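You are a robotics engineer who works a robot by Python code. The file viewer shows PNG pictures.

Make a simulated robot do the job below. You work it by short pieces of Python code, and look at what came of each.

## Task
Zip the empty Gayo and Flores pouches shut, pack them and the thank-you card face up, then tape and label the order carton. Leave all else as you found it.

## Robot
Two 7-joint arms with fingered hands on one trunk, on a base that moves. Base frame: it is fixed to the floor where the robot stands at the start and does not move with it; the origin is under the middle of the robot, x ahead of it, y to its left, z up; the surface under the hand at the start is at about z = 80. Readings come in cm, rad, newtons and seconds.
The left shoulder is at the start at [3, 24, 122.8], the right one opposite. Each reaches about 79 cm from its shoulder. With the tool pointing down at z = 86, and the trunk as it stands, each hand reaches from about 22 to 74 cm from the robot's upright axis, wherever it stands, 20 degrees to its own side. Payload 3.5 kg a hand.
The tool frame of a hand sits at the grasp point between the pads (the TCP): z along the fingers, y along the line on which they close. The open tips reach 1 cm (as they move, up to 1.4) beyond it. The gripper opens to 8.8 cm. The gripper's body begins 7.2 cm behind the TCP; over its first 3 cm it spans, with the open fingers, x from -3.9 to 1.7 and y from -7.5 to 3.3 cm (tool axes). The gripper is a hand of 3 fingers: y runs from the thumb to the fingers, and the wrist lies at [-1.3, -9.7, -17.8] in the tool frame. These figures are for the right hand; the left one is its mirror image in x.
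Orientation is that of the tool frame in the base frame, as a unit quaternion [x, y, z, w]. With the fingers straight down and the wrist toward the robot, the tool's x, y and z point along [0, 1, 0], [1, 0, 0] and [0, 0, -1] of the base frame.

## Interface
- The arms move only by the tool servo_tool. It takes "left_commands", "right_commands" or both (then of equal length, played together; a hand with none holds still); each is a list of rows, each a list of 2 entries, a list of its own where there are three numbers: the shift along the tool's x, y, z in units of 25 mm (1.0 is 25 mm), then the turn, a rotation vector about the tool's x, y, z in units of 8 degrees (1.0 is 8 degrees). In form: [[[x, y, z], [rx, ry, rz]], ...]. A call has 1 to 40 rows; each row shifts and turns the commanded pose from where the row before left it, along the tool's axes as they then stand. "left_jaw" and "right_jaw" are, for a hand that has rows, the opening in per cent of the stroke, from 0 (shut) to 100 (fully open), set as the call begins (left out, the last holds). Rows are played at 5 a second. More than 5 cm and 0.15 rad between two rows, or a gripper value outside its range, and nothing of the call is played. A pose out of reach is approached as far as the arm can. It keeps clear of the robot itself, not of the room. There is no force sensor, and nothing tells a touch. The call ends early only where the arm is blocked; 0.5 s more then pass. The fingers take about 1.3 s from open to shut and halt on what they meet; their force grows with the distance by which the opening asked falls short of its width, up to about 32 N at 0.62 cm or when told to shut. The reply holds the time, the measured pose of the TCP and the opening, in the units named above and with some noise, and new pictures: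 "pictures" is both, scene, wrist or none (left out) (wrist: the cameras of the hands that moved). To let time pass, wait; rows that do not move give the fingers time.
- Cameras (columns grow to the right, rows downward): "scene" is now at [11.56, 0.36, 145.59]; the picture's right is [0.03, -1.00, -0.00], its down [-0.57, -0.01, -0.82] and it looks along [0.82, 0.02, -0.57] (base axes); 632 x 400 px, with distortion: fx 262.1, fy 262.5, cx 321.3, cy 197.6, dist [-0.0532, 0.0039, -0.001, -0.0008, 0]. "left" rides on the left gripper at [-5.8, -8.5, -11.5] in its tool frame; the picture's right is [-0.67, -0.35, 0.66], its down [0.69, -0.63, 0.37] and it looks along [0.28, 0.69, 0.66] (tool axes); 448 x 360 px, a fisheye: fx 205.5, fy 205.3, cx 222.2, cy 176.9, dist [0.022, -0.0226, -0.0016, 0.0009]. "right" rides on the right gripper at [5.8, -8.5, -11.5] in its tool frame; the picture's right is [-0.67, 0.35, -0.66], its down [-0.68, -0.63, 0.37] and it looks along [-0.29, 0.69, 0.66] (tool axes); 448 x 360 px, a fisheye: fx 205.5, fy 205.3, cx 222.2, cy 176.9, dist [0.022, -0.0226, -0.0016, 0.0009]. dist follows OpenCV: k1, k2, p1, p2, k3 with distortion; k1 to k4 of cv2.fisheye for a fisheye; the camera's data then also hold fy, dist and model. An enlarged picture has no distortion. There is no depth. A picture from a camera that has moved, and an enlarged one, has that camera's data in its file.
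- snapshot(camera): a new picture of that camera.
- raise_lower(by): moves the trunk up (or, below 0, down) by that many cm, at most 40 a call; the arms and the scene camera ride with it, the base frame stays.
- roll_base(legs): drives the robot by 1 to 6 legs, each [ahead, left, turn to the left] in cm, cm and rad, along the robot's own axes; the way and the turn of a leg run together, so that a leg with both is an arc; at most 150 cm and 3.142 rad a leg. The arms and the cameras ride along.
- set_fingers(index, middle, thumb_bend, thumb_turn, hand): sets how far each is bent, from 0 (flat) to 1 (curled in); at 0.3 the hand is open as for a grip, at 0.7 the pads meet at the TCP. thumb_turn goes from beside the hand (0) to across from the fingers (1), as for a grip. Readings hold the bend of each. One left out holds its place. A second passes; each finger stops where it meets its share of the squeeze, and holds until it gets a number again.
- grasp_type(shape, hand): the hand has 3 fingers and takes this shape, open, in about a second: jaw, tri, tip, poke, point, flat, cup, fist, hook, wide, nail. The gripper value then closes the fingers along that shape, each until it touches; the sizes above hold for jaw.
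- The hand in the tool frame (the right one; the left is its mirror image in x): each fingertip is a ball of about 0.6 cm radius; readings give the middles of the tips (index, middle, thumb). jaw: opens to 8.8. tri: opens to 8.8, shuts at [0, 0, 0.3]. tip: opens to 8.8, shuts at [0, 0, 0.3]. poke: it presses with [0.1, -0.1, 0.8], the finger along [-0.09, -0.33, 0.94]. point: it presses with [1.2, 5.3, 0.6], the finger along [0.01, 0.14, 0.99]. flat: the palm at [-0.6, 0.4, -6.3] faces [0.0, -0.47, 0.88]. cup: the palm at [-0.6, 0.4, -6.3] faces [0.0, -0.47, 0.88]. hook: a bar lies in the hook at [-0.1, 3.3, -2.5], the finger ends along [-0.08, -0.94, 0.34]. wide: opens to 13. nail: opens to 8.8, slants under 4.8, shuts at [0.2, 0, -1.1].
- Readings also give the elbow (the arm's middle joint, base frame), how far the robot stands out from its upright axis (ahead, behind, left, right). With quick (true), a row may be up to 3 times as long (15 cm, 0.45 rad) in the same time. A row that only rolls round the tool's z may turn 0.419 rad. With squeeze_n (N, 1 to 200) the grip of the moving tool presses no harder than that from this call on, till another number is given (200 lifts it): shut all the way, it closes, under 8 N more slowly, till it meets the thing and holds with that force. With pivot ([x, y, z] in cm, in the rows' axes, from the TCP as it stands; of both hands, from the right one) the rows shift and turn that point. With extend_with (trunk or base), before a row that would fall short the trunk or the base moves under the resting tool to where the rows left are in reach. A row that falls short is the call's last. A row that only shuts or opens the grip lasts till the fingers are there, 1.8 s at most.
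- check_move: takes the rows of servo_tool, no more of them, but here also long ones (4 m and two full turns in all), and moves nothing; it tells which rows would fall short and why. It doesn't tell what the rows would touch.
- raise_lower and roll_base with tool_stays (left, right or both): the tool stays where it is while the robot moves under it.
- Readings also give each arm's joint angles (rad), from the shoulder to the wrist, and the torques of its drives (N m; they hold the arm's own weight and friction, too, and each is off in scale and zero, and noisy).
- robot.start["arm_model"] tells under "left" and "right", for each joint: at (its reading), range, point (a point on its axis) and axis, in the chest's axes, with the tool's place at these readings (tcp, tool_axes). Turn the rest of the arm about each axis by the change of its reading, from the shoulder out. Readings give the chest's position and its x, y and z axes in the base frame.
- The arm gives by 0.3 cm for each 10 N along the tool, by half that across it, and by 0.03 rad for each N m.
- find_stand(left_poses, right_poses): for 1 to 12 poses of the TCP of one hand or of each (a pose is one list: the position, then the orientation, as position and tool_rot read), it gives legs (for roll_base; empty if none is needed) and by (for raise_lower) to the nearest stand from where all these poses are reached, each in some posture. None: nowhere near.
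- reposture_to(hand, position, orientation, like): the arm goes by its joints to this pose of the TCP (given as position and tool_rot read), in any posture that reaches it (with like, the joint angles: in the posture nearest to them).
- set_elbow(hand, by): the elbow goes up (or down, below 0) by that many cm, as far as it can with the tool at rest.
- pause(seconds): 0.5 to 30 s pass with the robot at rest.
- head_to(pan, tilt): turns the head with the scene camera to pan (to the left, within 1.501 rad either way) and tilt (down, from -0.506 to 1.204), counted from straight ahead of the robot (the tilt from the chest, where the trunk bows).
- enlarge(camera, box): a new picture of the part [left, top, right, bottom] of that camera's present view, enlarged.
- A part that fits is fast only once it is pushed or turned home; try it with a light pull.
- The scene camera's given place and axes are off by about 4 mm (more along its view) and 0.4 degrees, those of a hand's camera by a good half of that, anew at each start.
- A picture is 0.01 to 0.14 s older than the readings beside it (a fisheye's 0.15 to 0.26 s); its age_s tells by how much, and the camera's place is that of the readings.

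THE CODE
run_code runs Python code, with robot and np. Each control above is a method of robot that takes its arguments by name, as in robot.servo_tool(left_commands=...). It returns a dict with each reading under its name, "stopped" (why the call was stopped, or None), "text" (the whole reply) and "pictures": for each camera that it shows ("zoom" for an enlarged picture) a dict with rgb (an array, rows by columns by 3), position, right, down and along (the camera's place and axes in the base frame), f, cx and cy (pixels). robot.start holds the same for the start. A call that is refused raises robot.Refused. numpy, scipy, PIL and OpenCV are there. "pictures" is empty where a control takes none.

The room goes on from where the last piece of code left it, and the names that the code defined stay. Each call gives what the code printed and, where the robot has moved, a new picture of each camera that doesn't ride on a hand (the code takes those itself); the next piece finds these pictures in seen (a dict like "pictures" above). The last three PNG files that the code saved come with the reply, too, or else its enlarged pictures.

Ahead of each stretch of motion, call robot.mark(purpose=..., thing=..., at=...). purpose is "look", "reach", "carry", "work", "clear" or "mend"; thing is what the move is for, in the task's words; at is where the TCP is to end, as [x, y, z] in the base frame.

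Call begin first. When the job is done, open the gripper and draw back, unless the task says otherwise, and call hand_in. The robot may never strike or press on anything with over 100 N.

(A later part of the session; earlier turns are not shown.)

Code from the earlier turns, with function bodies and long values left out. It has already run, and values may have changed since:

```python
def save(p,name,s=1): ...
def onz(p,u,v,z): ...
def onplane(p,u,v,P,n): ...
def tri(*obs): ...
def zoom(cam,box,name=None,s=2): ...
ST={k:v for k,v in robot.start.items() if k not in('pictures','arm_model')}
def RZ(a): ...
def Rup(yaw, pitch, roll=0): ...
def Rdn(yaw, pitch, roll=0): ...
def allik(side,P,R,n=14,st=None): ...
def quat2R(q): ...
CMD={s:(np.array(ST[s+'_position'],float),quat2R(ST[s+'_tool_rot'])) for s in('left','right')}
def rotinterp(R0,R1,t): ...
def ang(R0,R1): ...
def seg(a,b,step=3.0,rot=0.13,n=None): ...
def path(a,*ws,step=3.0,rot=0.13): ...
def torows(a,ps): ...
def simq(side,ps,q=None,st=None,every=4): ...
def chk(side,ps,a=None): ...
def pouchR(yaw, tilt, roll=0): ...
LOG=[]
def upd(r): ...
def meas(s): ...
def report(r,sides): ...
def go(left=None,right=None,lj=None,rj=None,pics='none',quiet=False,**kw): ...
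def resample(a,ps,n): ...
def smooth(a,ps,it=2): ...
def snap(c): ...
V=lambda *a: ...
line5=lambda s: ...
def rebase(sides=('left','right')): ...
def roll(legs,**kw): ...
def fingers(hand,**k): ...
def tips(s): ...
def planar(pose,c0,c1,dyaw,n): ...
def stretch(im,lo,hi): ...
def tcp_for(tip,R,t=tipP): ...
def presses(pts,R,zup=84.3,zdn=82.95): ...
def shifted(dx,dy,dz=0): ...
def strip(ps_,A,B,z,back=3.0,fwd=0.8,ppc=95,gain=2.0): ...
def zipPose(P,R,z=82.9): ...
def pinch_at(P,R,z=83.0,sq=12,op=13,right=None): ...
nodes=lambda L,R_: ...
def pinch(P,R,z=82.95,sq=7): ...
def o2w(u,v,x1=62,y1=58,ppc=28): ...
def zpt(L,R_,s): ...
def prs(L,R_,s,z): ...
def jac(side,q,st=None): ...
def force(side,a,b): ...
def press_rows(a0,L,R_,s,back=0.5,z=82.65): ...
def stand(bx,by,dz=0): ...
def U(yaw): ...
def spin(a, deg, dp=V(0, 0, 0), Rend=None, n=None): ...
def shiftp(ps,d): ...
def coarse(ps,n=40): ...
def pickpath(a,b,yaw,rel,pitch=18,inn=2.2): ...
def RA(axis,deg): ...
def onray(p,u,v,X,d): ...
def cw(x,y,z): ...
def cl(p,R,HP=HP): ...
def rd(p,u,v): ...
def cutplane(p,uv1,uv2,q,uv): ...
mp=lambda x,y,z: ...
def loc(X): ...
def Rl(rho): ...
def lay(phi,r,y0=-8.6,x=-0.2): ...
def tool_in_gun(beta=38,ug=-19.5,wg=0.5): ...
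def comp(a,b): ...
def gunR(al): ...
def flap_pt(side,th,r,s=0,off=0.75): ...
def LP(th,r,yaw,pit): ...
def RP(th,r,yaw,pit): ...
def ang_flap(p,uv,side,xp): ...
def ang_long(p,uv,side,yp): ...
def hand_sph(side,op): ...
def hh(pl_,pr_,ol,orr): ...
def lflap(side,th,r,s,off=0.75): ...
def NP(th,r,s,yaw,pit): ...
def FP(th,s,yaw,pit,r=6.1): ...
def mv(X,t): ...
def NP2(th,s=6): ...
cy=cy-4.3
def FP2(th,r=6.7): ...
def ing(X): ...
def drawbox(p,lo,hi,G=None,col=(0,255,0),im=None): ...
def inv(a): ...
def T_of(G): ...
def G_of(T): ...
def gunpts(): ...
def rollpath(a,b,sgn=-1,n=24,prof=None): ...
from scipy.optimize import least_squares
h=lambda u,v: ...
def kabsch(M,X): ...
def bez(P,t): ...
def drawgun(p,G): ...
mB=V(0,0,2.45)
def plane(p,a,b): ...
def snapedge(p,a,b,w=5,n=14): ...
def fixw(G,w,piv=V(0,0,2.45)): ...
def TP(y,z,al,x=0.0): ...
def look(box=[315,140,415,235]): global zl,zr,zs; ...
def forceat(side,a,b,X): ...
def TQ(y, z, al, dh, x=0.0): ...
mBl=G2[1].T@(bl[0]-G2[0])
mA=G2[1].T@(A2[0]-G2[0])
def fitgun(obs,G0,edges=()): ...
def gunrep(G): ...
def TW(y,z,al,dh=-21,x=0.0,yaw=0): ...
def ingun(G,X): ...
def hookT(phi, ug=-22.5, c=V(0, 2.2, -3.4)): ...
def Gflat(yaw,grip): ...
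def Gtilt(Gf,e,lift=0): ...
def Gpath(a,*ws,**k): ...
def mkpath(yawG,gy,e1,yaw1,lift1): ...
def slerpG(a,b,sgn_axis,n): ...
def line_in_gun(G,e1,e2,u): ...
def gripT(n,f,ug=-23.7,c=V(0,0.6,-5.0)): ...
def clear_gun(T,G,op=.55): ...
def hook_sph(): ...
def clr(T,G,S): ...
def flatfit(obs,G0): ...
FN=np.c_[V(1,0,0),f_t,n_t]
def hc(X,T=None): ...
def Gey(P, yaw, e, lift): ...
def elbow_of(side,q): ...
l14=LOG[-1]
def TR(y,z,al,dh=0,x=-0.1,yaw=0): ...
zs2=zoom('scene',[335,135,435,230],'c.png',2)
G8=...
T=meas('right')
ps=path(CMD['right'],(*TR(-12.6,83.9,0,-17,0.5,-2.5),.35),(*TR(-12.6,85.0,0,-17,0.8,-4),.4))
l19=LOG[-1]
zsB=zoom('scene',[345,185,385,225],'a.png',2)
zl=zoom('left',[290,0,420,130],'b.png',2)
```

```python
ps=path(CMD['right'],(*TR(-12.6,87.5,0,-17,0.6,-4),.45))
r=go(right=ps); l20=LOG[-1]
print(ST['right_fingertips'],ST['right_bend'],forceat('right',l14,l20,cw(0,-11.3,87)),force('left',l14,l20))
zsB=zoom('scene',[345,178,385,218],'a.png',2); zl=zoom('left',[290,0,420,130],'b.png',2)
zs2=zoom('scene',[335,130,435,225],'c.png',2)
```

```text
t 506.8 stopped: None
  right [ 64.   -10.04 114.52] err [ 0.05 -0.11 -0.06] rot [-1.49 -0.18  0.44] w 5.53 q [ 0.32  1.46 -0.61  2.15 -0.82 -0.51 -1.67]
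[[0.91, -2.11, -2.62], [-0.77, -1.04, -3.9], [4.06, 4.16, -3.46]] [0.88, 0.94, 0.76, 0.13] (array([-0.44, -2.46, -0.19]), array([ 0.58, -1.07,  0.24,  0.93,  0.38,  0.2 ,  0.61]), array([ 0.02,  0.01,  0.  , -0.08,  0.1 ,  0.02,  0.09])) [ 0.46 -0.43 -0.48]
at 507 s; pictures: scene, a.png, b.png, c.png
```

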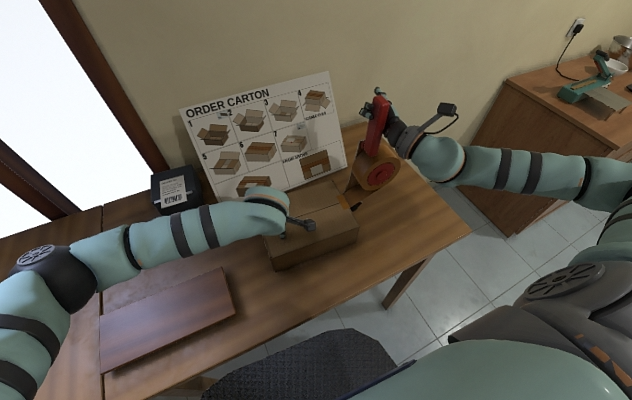

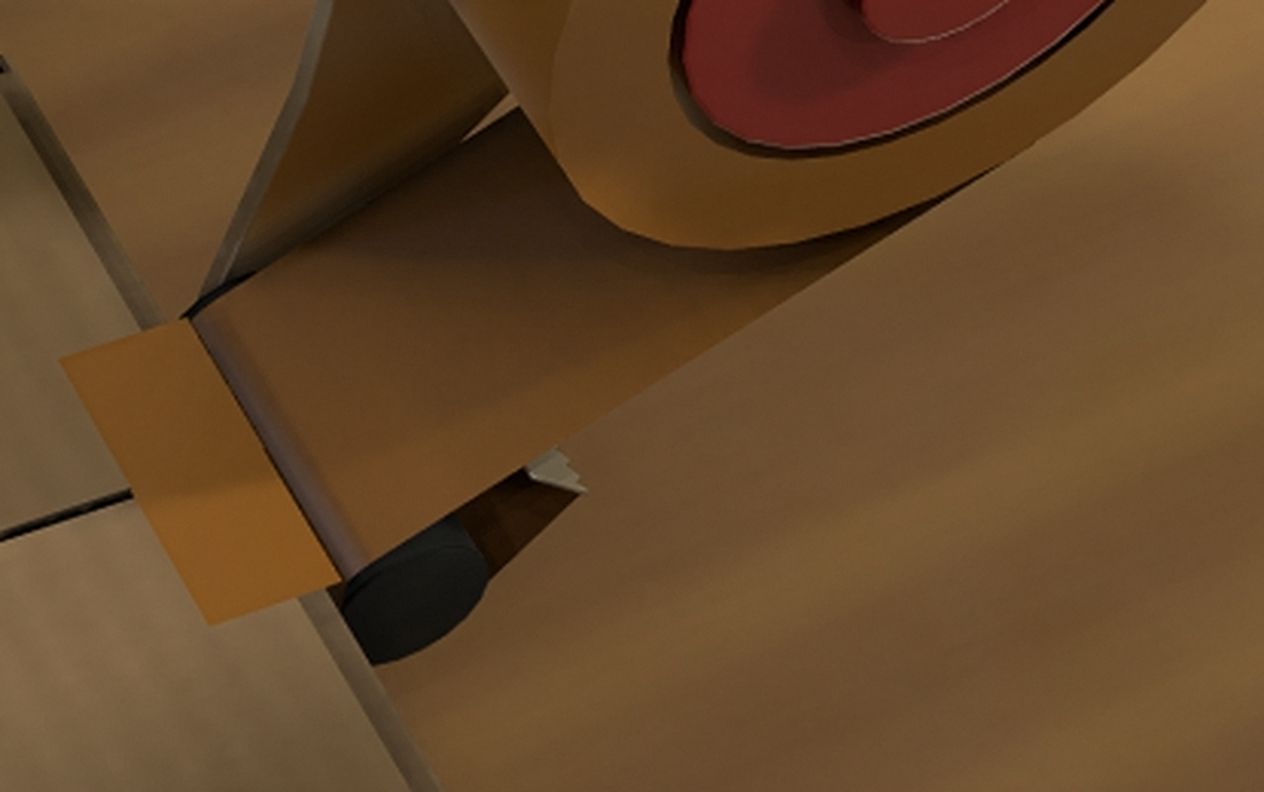

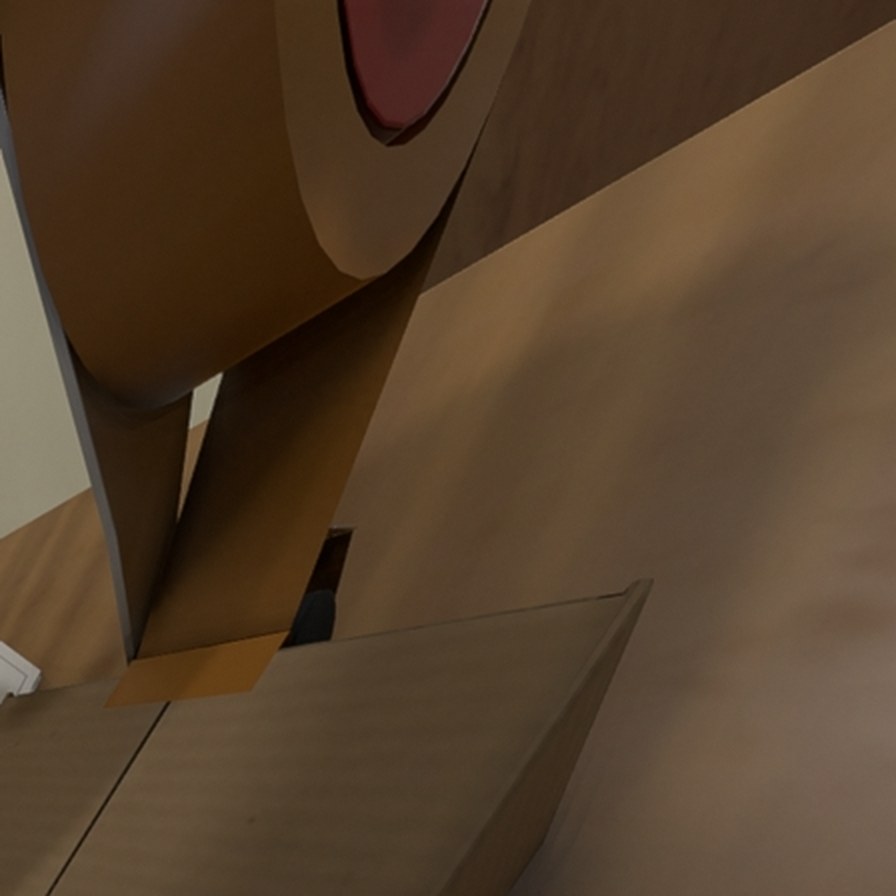

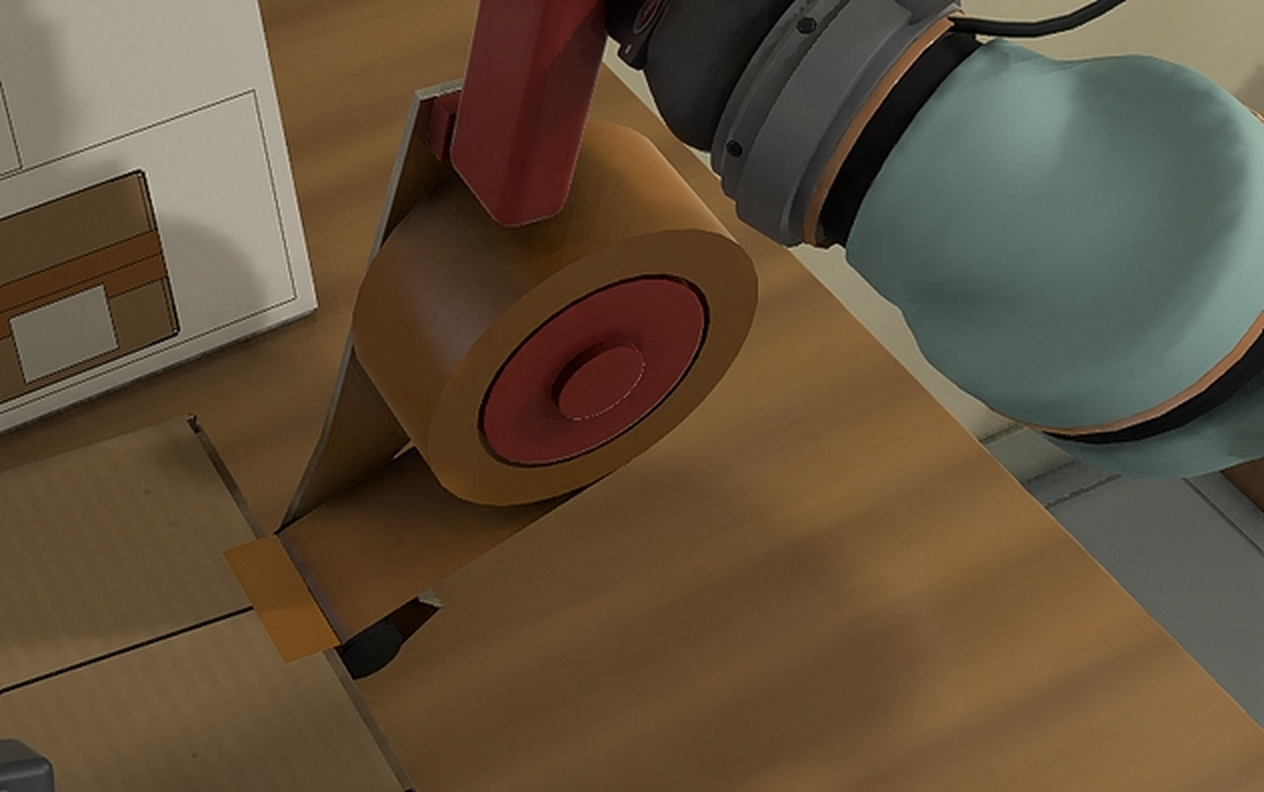

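```python
G9=fitgun([(zs2,mA,602,381),(zsB,mB,417,603),(zsB,mBl,587,490),(zl,mBl,353,528)],(cw(0,-12.6,87.2),gunR(0)),[(zs2,(650,142),(725,230)),(zl,(190,388),(355,283)),(zs2,(362,360),(428,462))])
T=meas('right'); print([ingun(G9,t) for t in tips('right')],loc(G9[0]+G9[1]@V(0,0,2.45)),loc(G9[0]+G9[1]@V(0,0,-2.45)))
print('tape corners',loc(onz(zsB,340,581,88.65)),loc(onz(zsB,187,317,88.65)),'roller near on wall plane',loc(onplane(zsB,417,603,cw(0,-12.55,0),U(cy+90))))
```

```text
res [0.06 0.05 0.03 0.09] [-0.03 -0.03  0.04]
roller [  0.51 -13.24  86.65] alpha -1.1 w yaw -0.3 pitch 1.8 TCP in gun [-27.96  -0.82  -2.57] tool z in gun [-0.39 -0.76 -0.51]
[array([-28.58,   0.96,   0.36]), array([-26.25,   1.38,   0.45]), array([-28.13,   5.46,  -5.07])] [ -1.94 -13.22  86.73] [  2.96 -13.25  86.57]
tape corners [ -2.35 -11.63  88.65] [  2.39 -11.63  88.65] roller near on wall plane [ -2.85 -12.55  88.34]
at 507 s; pictures: none, as the robot has not moved
```

```python
c1=tri((zsB,340,581),(zl,288,632)); c2=tri((zsB,211,625),(zl,252,691)); c3=tri((zsB,59,359),(zl,104,707)); b1=tri((zsB,587,490),(zl,353,528))
print([(loc(c[0]),c[1]) for c in(c1,c2,c3,b1)]); print(mBl)
# roller end circle from the scene view: fit an ellipse
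pts=[(345,605),(352,583),(378,563),(420,542),(462,538),(487,560),(489,578),(470,615),(430,648),(385,664),(362,655)]
for xx in(-2.0,-2.4,-2.8):
    X=np.array([loc(onplane(zsB,*p,cw(xx,0,0),U(cy))) for p in pts])[:,1:]
    s=least_squares(lambda x:np.linalg.norm(X-x[:2],axis=1)-x[2],[-12.8,87.5,1.2]); print(xx,s.x)
```

```text
[(array([ -2.05, -11.84,  88.17]), np.float64(0.0)), (array([-2.06, -9.97, 88.11]), np.float64(0.01)), (array([ 2.63, -9.84, 88.28]), np.float64(0.02)), (array([ -1.7 , -15.77,  87.78]), np.float64(0.04))]
[-1.13  2.54  2.18]
-2.0 [-13.05  87.02   1.27]
-2.4 [-12.77  87.69   1.26]
-2.8 [-12.48  88.35   1.25]
at 507 s; pictures: none, as the robot has not moved
```

```python
G9c=(cw(0.2,-13.1,86.95),G9[1]); CMDoff=CMD['right'][0]-meas('right')[0]; TG=comp(inv(G9c),CMD['right'])   # loaded pose, against the commanded hand pose
def TR(y,z,al,dh=0,x=0.0,yaw=0):
    G=(cw(x,y,z),RZ(yaw)@gunR(al)); p,R=comp(G,TG); c=G[0]+G[1]@V(-25,3.9,0); Q=RA(G[1][:,2],dh); return c+Q@(p-c),Q@R
ks=[(-13.1,87.35,-1,0,.15),(-13.1,87.75,-1,0,.1),(-13.1,88.15,-.5,.4,.1),(-13.05,88.5,0,.9,.05),(-12.9,88.8,.7,1.4),(-12.7,89.05,1.5,1.9),(-12.4,89.25,2.5,2.3),(-12.0,89.4,3.5,2.6),(-11.55,89.45,4.5,2.8),(-11.05,89.45,5.5,3),(-10.5,89.4,6.5,3),(-9.9,89.3,7.5,3),(-9.2,89.25,8.5,3),(-8.4,89.2,9.5,3),(-7.5,89.2,10,3),(-6.6,89.2,10,3)]
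ps=[TR(*k) for k in ks]
robot.mark(purpose='work',thing='order carton (tape along the seam)',at=[float(x) for x in ps[-1][0]])
r=go(right=ps); l21=LOG[-1]
print(ST['right_fingertips'],ST['right_bend'],forceat('right',l14,l21,cw(0,-7,88.5)),force('left',l14,l21))
zl=zoom('left',[250,10,400,160],'b.png',2); zs=zoom('scene',[310,85,430,230],'c.png',2); zsB=zoom('scene',[322,180,372,225],'a.png',2)
```

```text
t 510.5 stopped: None
  right [ 62.81   1.88 116.06] err [-0.   -0.1  -0.04] rot [-2.29  0.3   0.2 ] w 5.44 q [ 0.79  1.32 -0.99  2.35 -0.1  -0.9  -2.38]
[[0.77, -1.94, -2.6], [-0.82, -1.32, -3.81], [4.06, 4.16, -3.46]] [0.88, 0.93, 0.76, 0.13] (array([-6.57, -7.43, 17.05]), array([-3.27, -4.62, -4.54, -0.5 ,  1.06,  1.23,  0.69]), array([ 0.47, -0.23, -0.58,  0.24, -0.02, -0.25, -0.71])) [ 0.79 -1.05 -1.56]
at 510 s; pictures: scene, b.png, c.png, a.png
```

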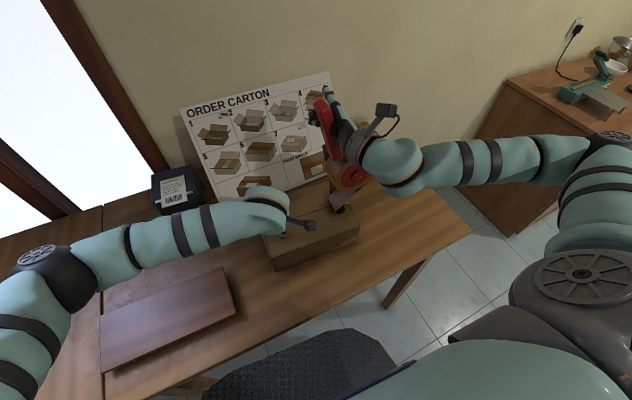

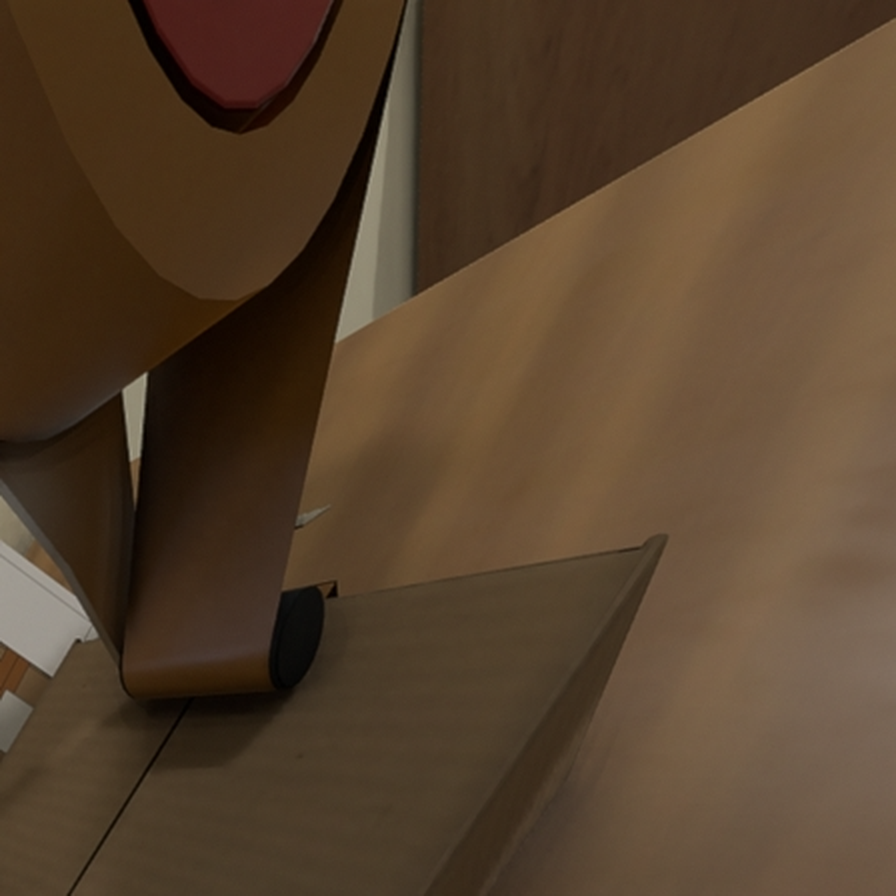

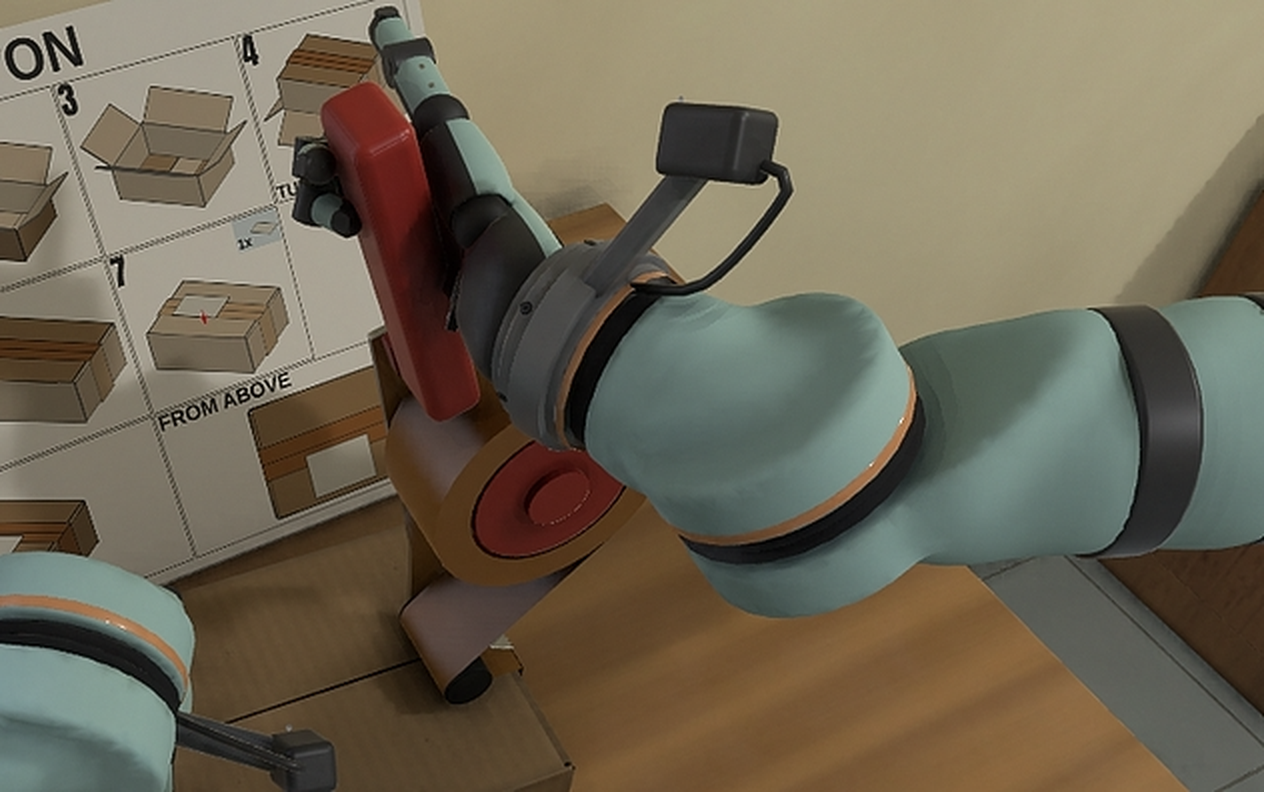

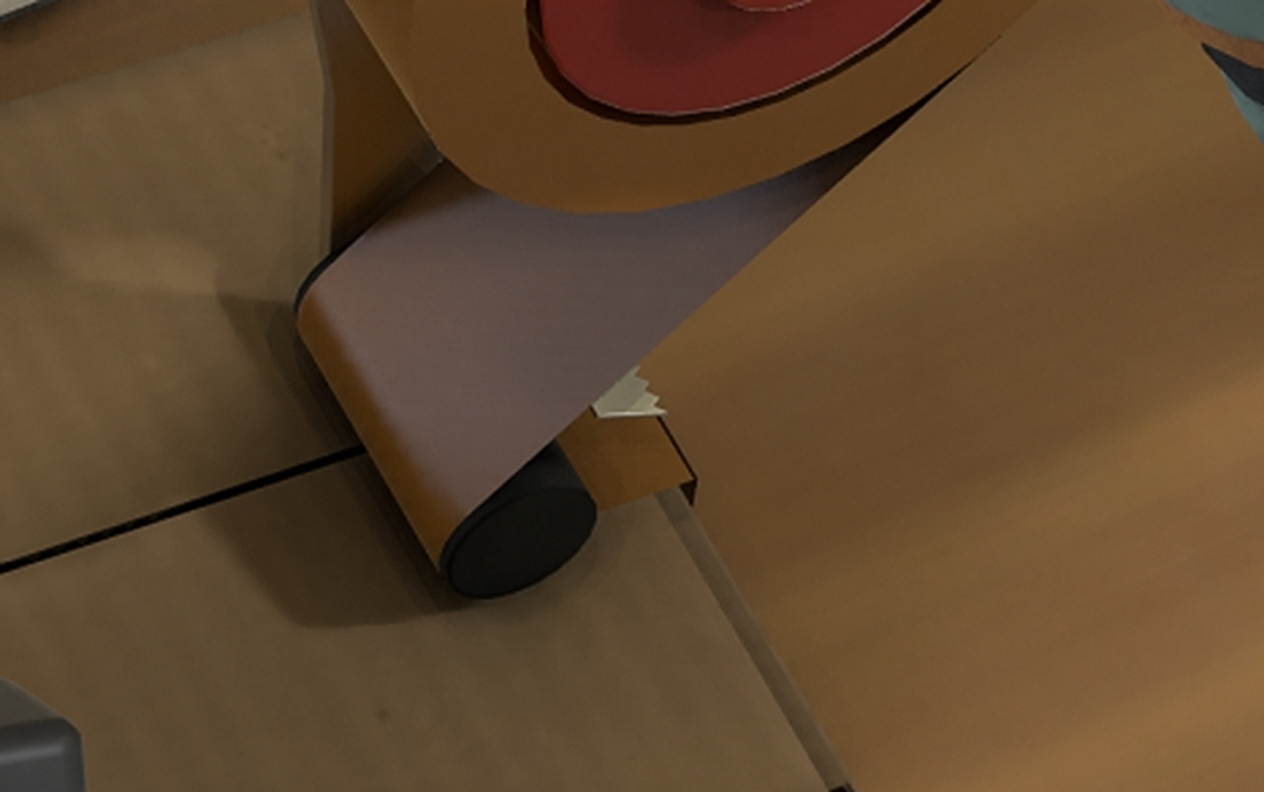

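```python
ks=[(-6.0,89.3,8,2.5),(-5.2,89.35,6.5,2),(-4.3,89.35,5,1.5),(-3.4,89.35,4,1),(-2.5,89.35,4,1),(-1.6,89.35,4,1),(-0.7,89.35,4,1),(0.0,89.35,4,1)]
ps=[TR(*k) for k in ks]
robot.mark(purpose='work',thing='order carton (tape along the seam)',at=[float(x) for x in ps[-1][0]])
r=go(right=ps); l22=LOG[-1]
print(ST['right_fingertips'],ST['right_bend'],forceat('right',l14,l22,cw(0,0,88.5)),force('left',l14,l22))
pl=snap('left'); save(pl,'b.png',2); zs=zoom('scene',[270,85,400,260],'c.png',2); pr=snap('right'); save(pr,'a.png',2)
```

```text
t 512.6 stopped: None
  right [ 62.83   5.59 116.66] err [ 0.03 -0.07 -0.21] rot [-1.38  0.05  0.27] w 5.62 q [ 0.78  1.15 -0.97  2.34 -0.11 -1.02 -2.32]
[[0.88, -2.27, -2.99], [-0.75, -1.13, -4.05], [4.2, 4.06, -3.51]] [0.9, 0.94, 0.76, 0.13] (array([ -8.48, -12.13,  15.37]), array([-0.57, -5.85, -4.32, -0.3 ,  0.72,  1.13,  0.23]), array([ 1.41, -0.5 , -1.59,  0.41,  0.07, -0.57, -1.62])) [ 0.87  0.93 -1.85]
at 513 s; pictures: scene, b.png, c.png, a.png
```

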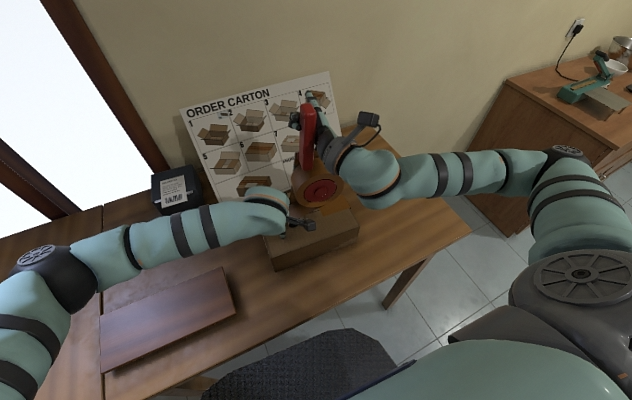

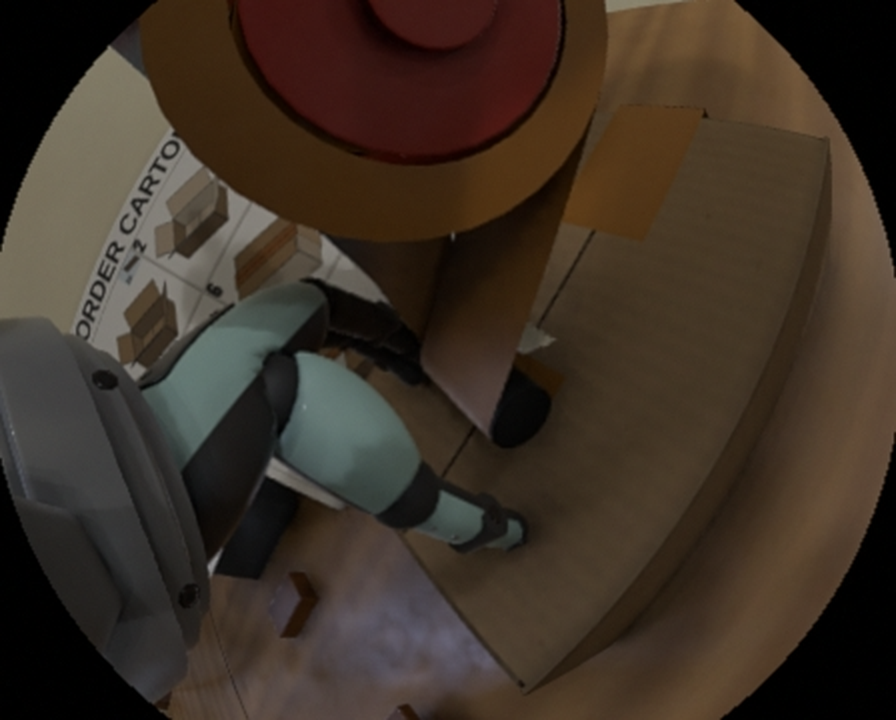

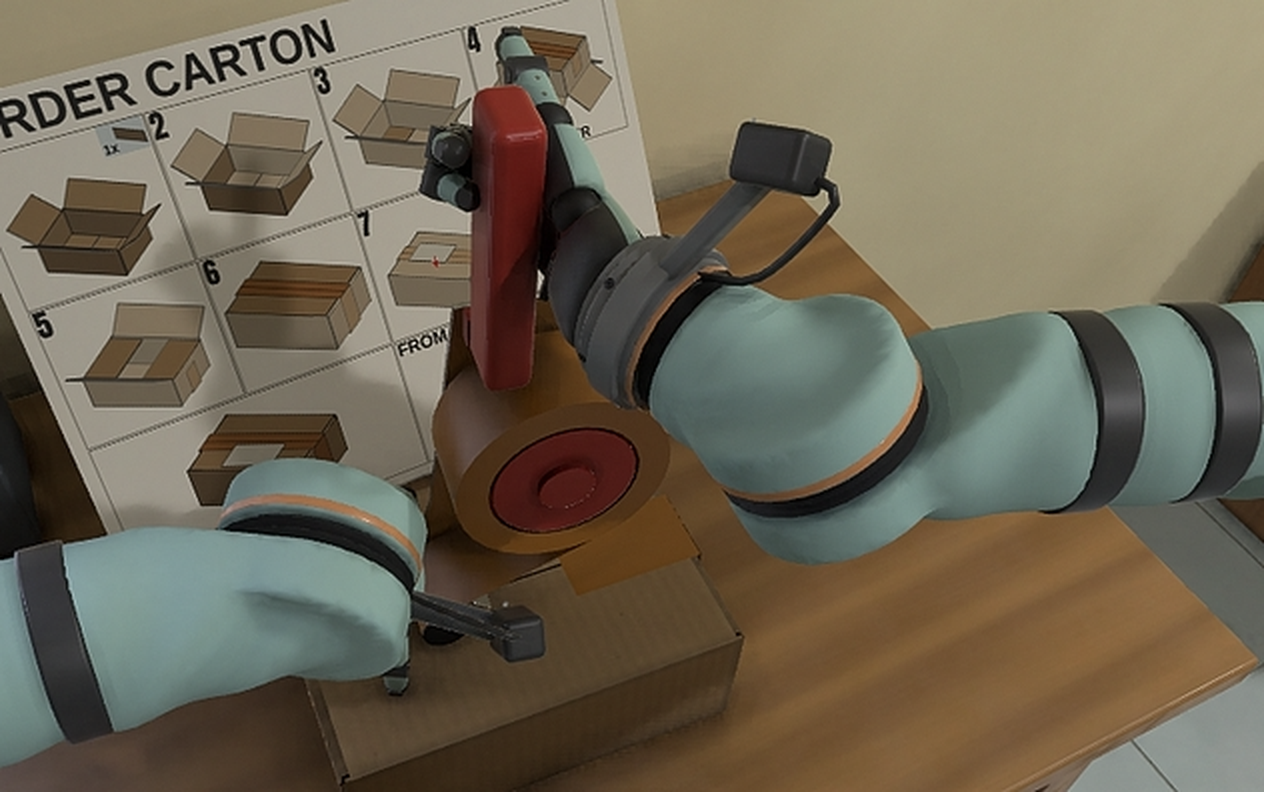

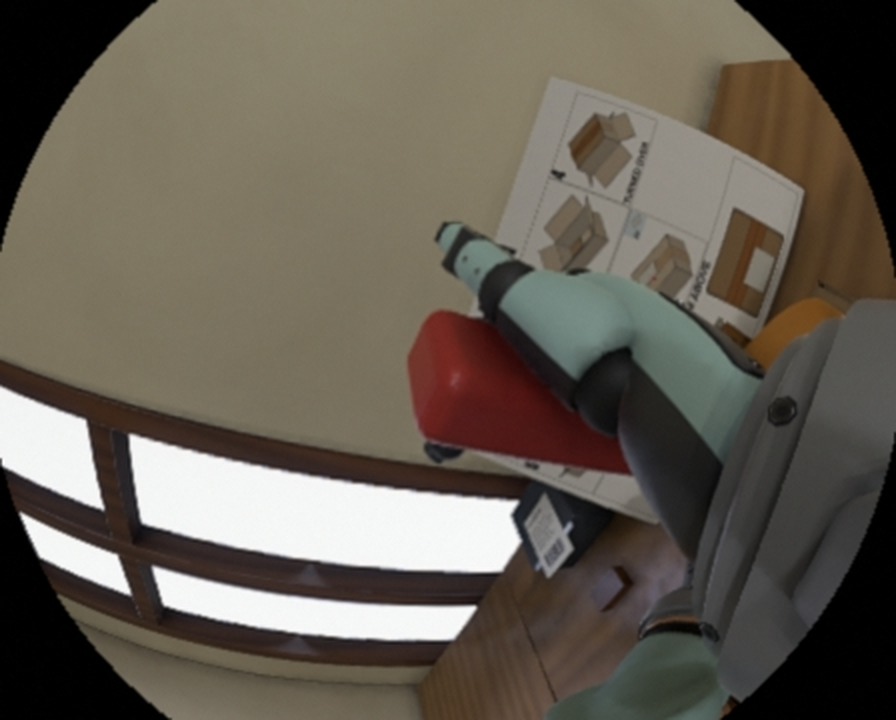

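```python
zl=zoom('left',[190,70,350,240],'b.png',2); zsB=zoom('scene',[290,165,355,235],'a.png',2)
print([loc(onz(pl,u/2-.25,v/2-.25,88.45)) for u,v in[(644,239),(563,221),(565,378),(704,109),(522,355)]])
```

```text
[array([-2.28, -3.96, 88.45]), array([ 1.86, -3.9 , 88.45]), array([-2.32,  2.06, 88.45]), array([ -2.18, -11.6 ,  88.45]), array([-0.08,  2.12, 88.45])]
at 513 s; pictures: b.png, a.png
```

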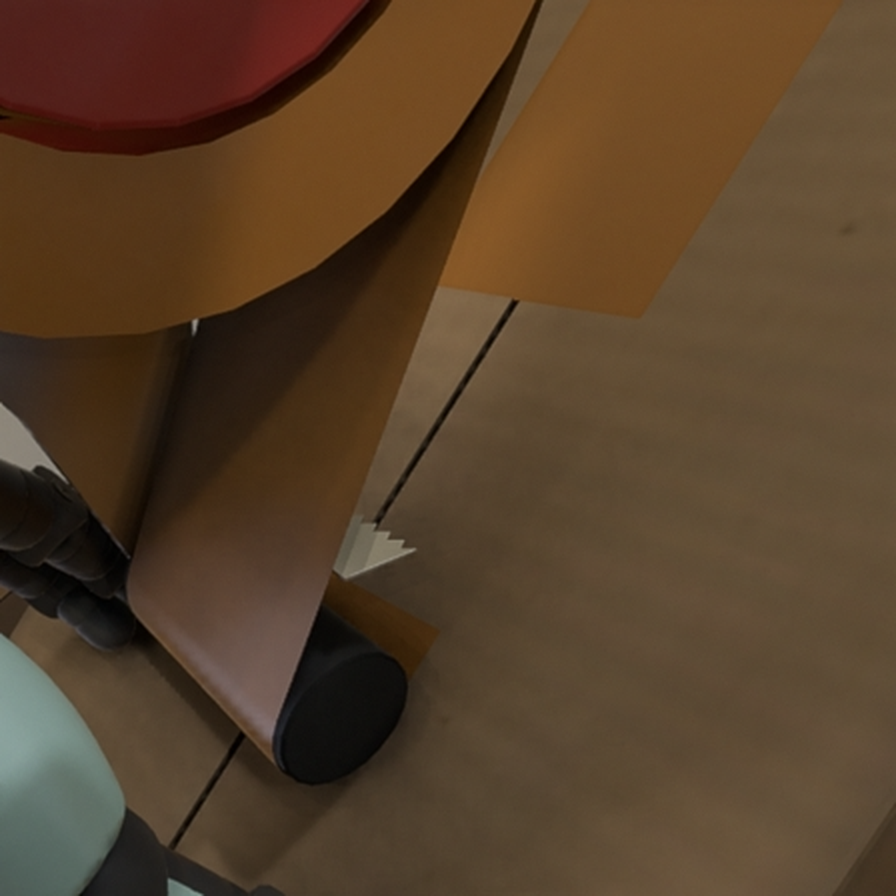

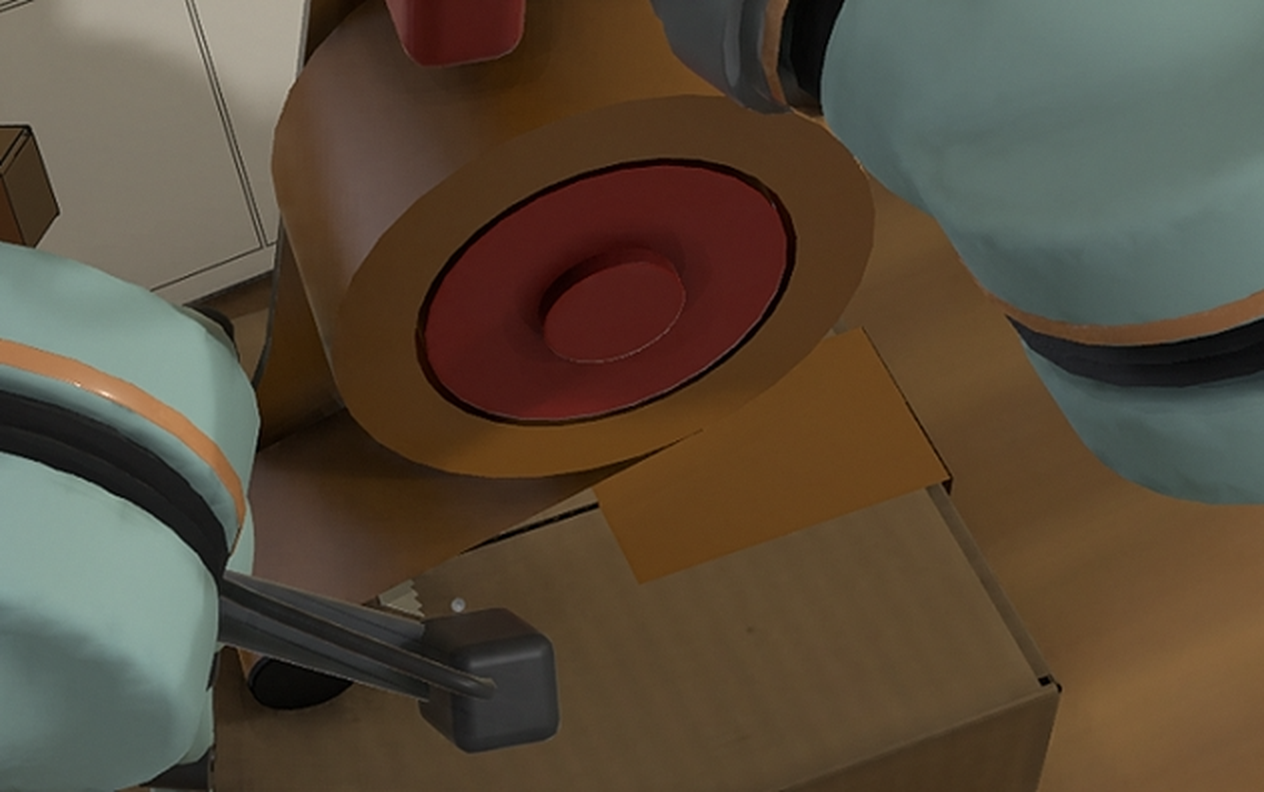

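```python
ks=[(-0.3,90.1,4,1),(-1.0,90.8,4.5,1),(-2.5,91.2,5.5,1),(-4.5,91.3,7,1),(-6.5,91.3,8.5,1),(-8.0,91.3,10,1),(-9.0,91.3,11,1)]
ps=[TR(*k) for k in ks]
robot.mark(purpose='mend',thing='order carton (gap in the tape)',at=[float(x) for x in ps[-1][0]])
r=go(right=ps); l23=LOG[-1]; print(ST['right_fingertips'],ST['right_bend'])
zl=zoom('left',[235,10,395,170],'b.png',2); zsB=zoom('scene',[305,160,375,232],'a.png',2)
```

```text
t 514.5 stopped: None
  right [ 62.9  -0.  118. ] err [ 0.08  0.   -0.27] rot [-0.71  0.13  0.35] w 5.62 q [ 0.76  1.41 -0.92  2.37 -0.12 -0.83 -2.32]
[[1.02, -2.34, -3.45], [-0.8, -1.02, -3.93], [4.08, 4.04, -3.53]] [0.92, 0.95, 0.76, 0.13]
at 514 s; pictures: scene, b.png, a.png
```

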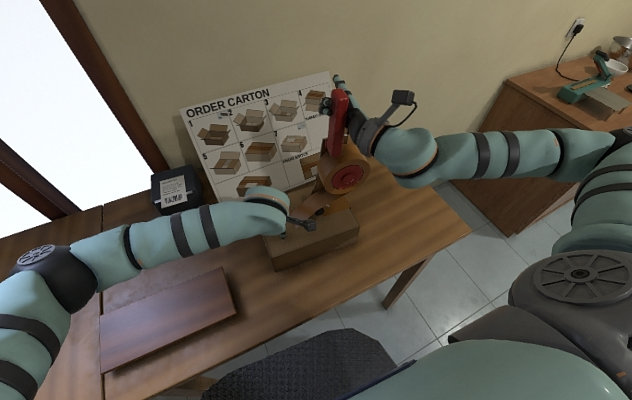

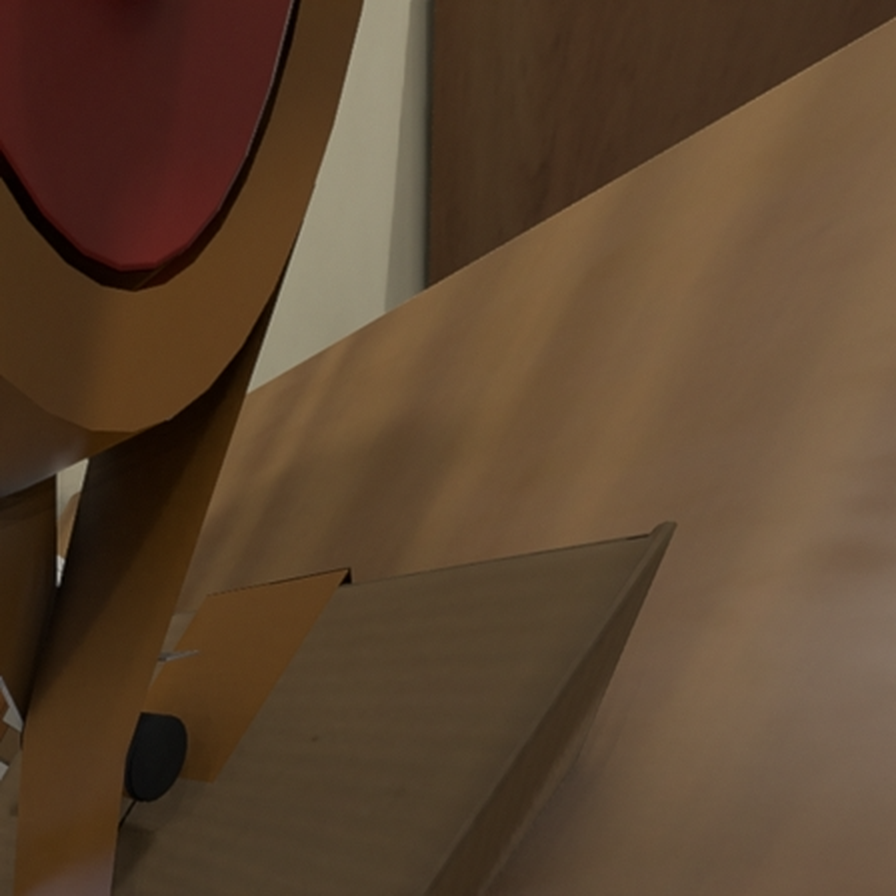

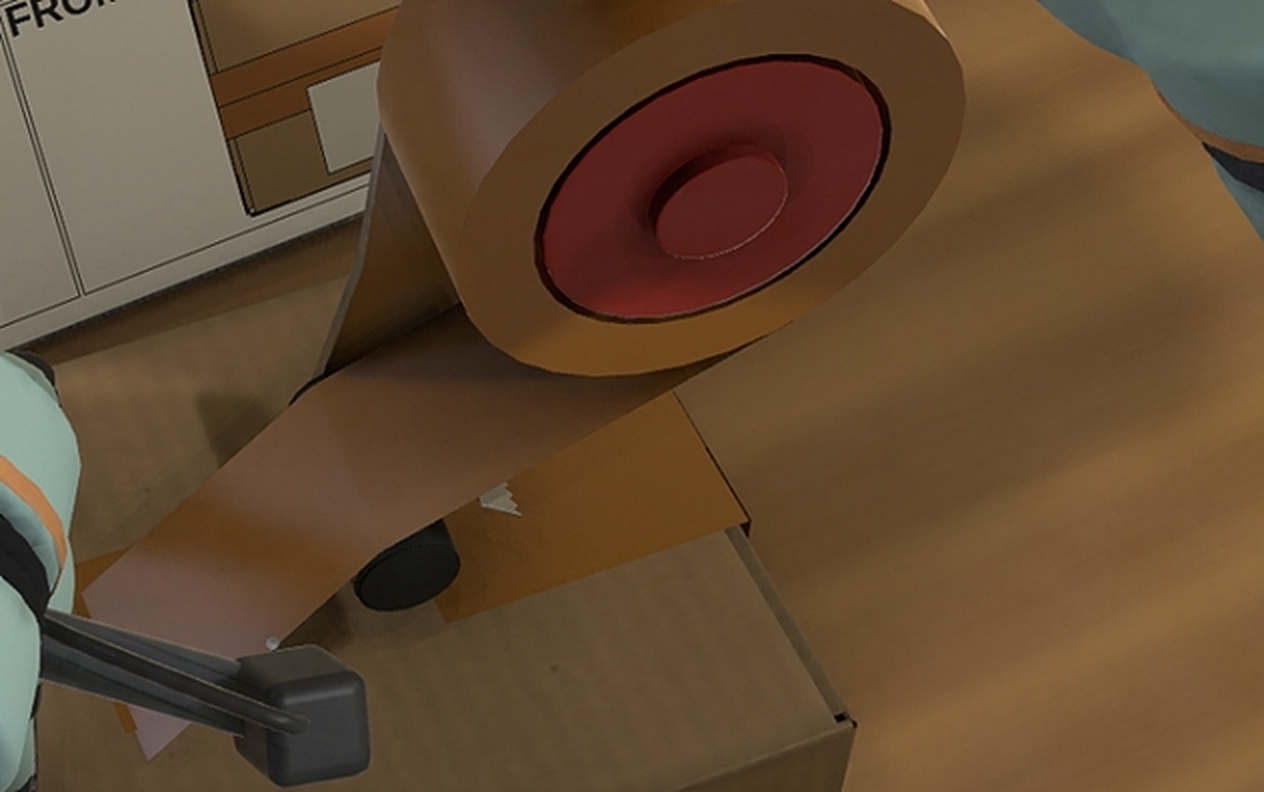

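```python
G10=fitgun([(zsB,mA,722,205),(zsB,mB,408,574),(zl,mB,160,757),(zsB,mBl,522,515),(zl,mBl,199,653)],(cw(0,-4,91.3),gunR(0)),[(zsB,(385,125),(455,275)),(zl,(10,494),(125,437))])
c1=tri((zsB,748,522),(zl,348,568)); c2=tri((zsB,450,623),(zl,213,781)); print(loc(c1[0]),c1[1],loc(c2[0]),c2[1])
print([ingun(G10,t) for t in tips('right')]); T=meas('right'); print('axes in (x,f,n)',(FN.T@T[1].T@G10[1]).round(2))
```

```text
res [0.08 0.06 0.22 0.29 0.08] [ 0.04 -0.06]
roller [ 0.16 -3.08 91.03] alpha -1.5 w yaw -2.3 pitch -2.0 TCP in gun [-26.84  -1.03  -3.67] tool z in gun [-0.19 -0.85 -0.49]
[ -2.13 -11.78  88.29] 0.03 [-1.86 -4.29 87.71] 0.05
[array([-27.98,   1.33,  -0.27]), array([-25.74,   1.64,  -0.7 ]), array([-28.34,   4.98,  -6.32])]
axes in (x,f,n) [[-0.91  0.35 -0.24]
 [ 0.24 -0.05 -0.97]
 [-0.35 -0.94 -0.04]]
at 514 s; pictures: none, as the robot has not moved
```

```python
CMD['right']=meas('right'); TG=comp(inv(G10),CMD['right'])
r=go(right=[TR(-4.0,90.7,0),TR(-4.7,90.3,1),TR(-4.7,90.0,1)],quiet=True); la=LOG[-1]
for zc in(89.6,89.25,88.9):
    r=go(right=[TR(-4.7,zc,1)],quiet=True); f=forceat('right',la,LOG[-1],cw(0,-4.7,88.5)); print(zc,f[0],f[1],meas('right')[0]-CMD['right'][0])
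    if f[0][2]>4.0: break
zl=zoom('left',[235,10,395,170],'b.png',2); zsB=zoom('scene',[305,160,375,232],'a.png',2); print(ST['right_fingertips'])
```

```text
89.6 [0.54 0.06 0.32] [-0.24 -0.06 -0.43  0.25  0.02  0.04 -0.07] [ 0.11 -0.01 -0.02]
89.25 [0.72 0.33 6.45] [-2.77 -0.14 -2.98 -0.58  0.6   0.68 -0.01] [-0.14  0.09  0.24]
[[1.02, -2.34, -3.45], [-0.64, -1.02, -4.04], [4.21, 4.09, -3.44]]
at 517 s; pictures: scene, b.png, a.png
```

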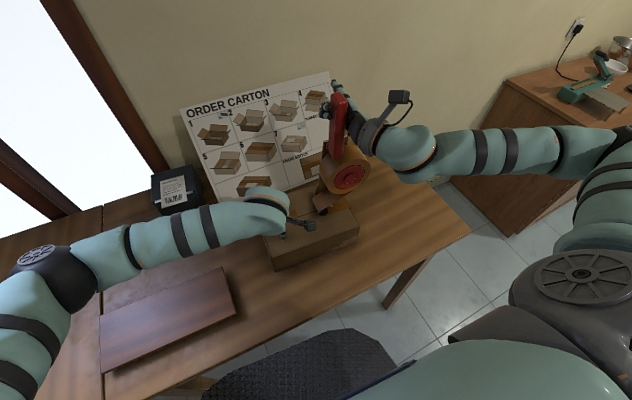

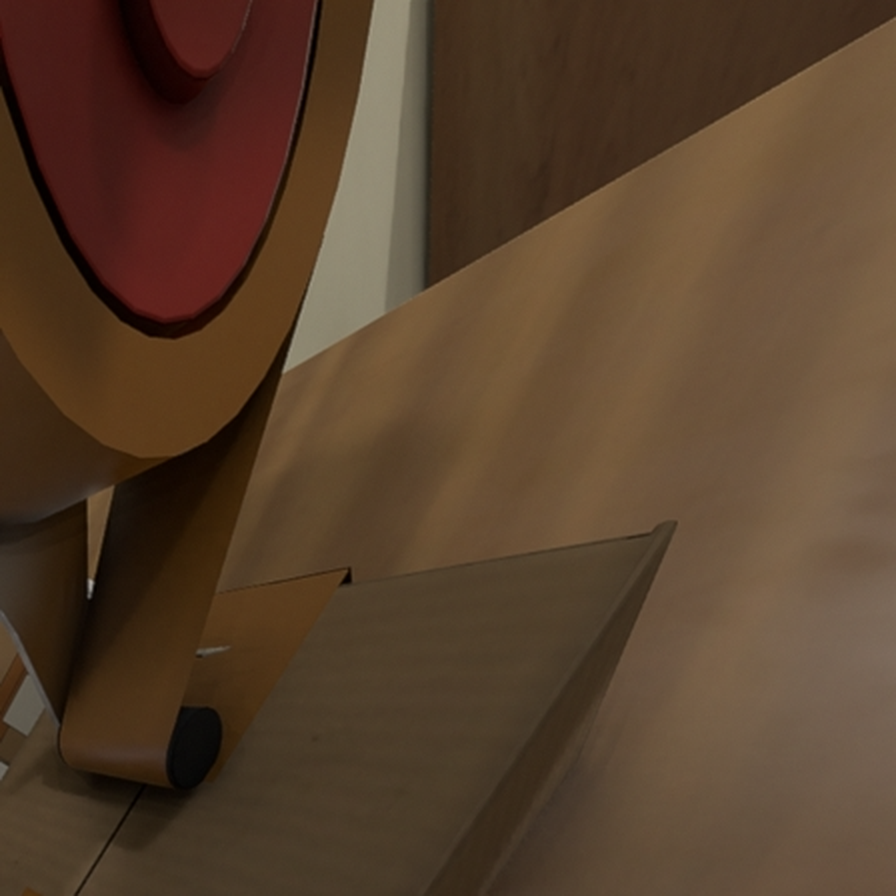

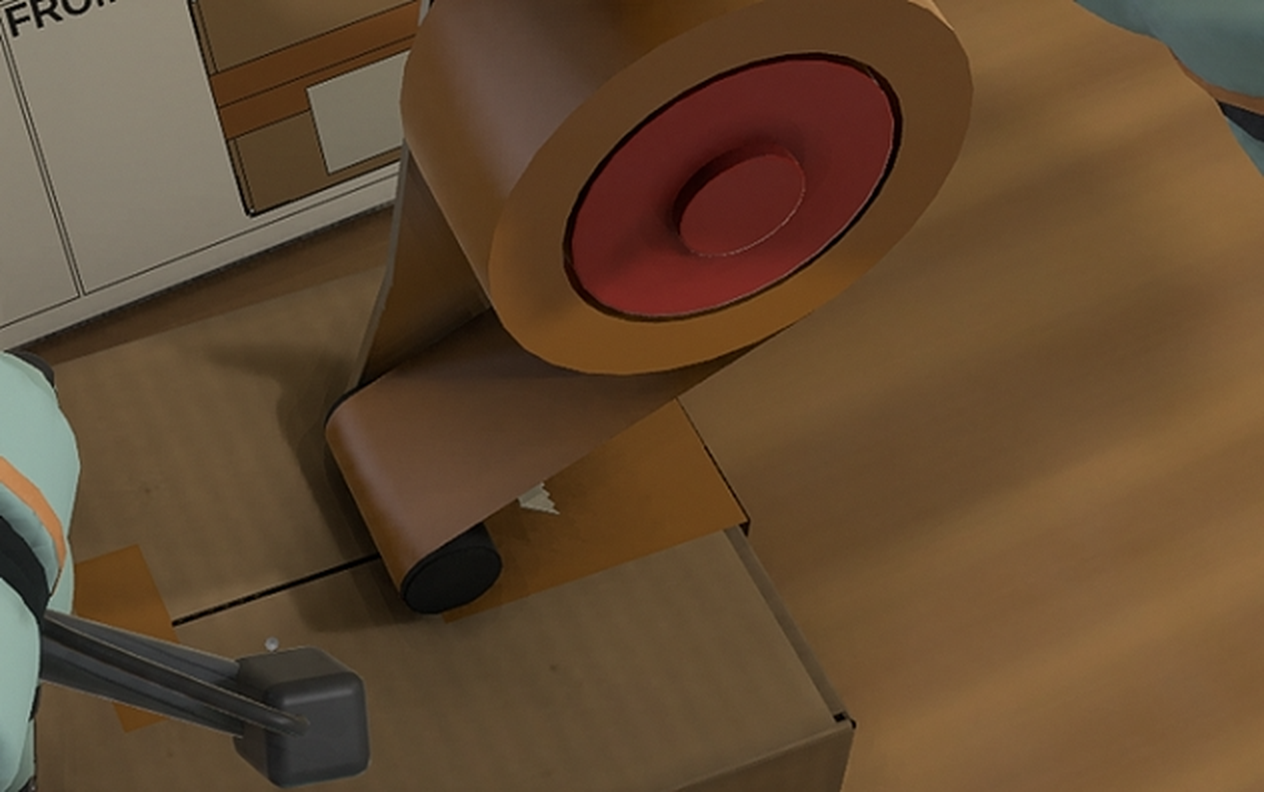

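```python
ps=[TR(y,89.22,1,0,-0.1) for y in np.arange(-4.3,1.31,0.56)]
robot.mark(purpose='work',thing='order carton (tape along the seam)',at=[float(x) for x in ps[-1][0]])
r=go(right=ps); l24=LOG[-1]; print(ST['right_fingertips'],forceat('right',la,l24,cw(0,1,88.5)))
zl=zoom('left',[200,40,370,230],'b.png',2); zsB=zoom('scene',[290,160,365,235],'a.png',2)
```

```text
t 519.2 stopped: None
  right [ 63.5    5.69 116.25] err [-0.03 -0.01  0.21] rot [-0.5   0.22 -0.25] w 5.62 q [ 0.91  1.23 -1.04  2.33  0.04 -0.95 -2.47]
[[1.02, -2.34, -3.45], [-0.64, -1.02, -4.04], [4.24, 3.99, -3.48]] (array([-1.21, -3.34,  7.43]), array([-2.18, -1.89, -2.38,  0.1 ,  0.55,  0.53,  0.05]), array([ 0.03, -0.16, -0.09,  0.2 , -0.14, -0.14, -0.42]))
at 519 s; pictures: scene, b.png, a.png
```

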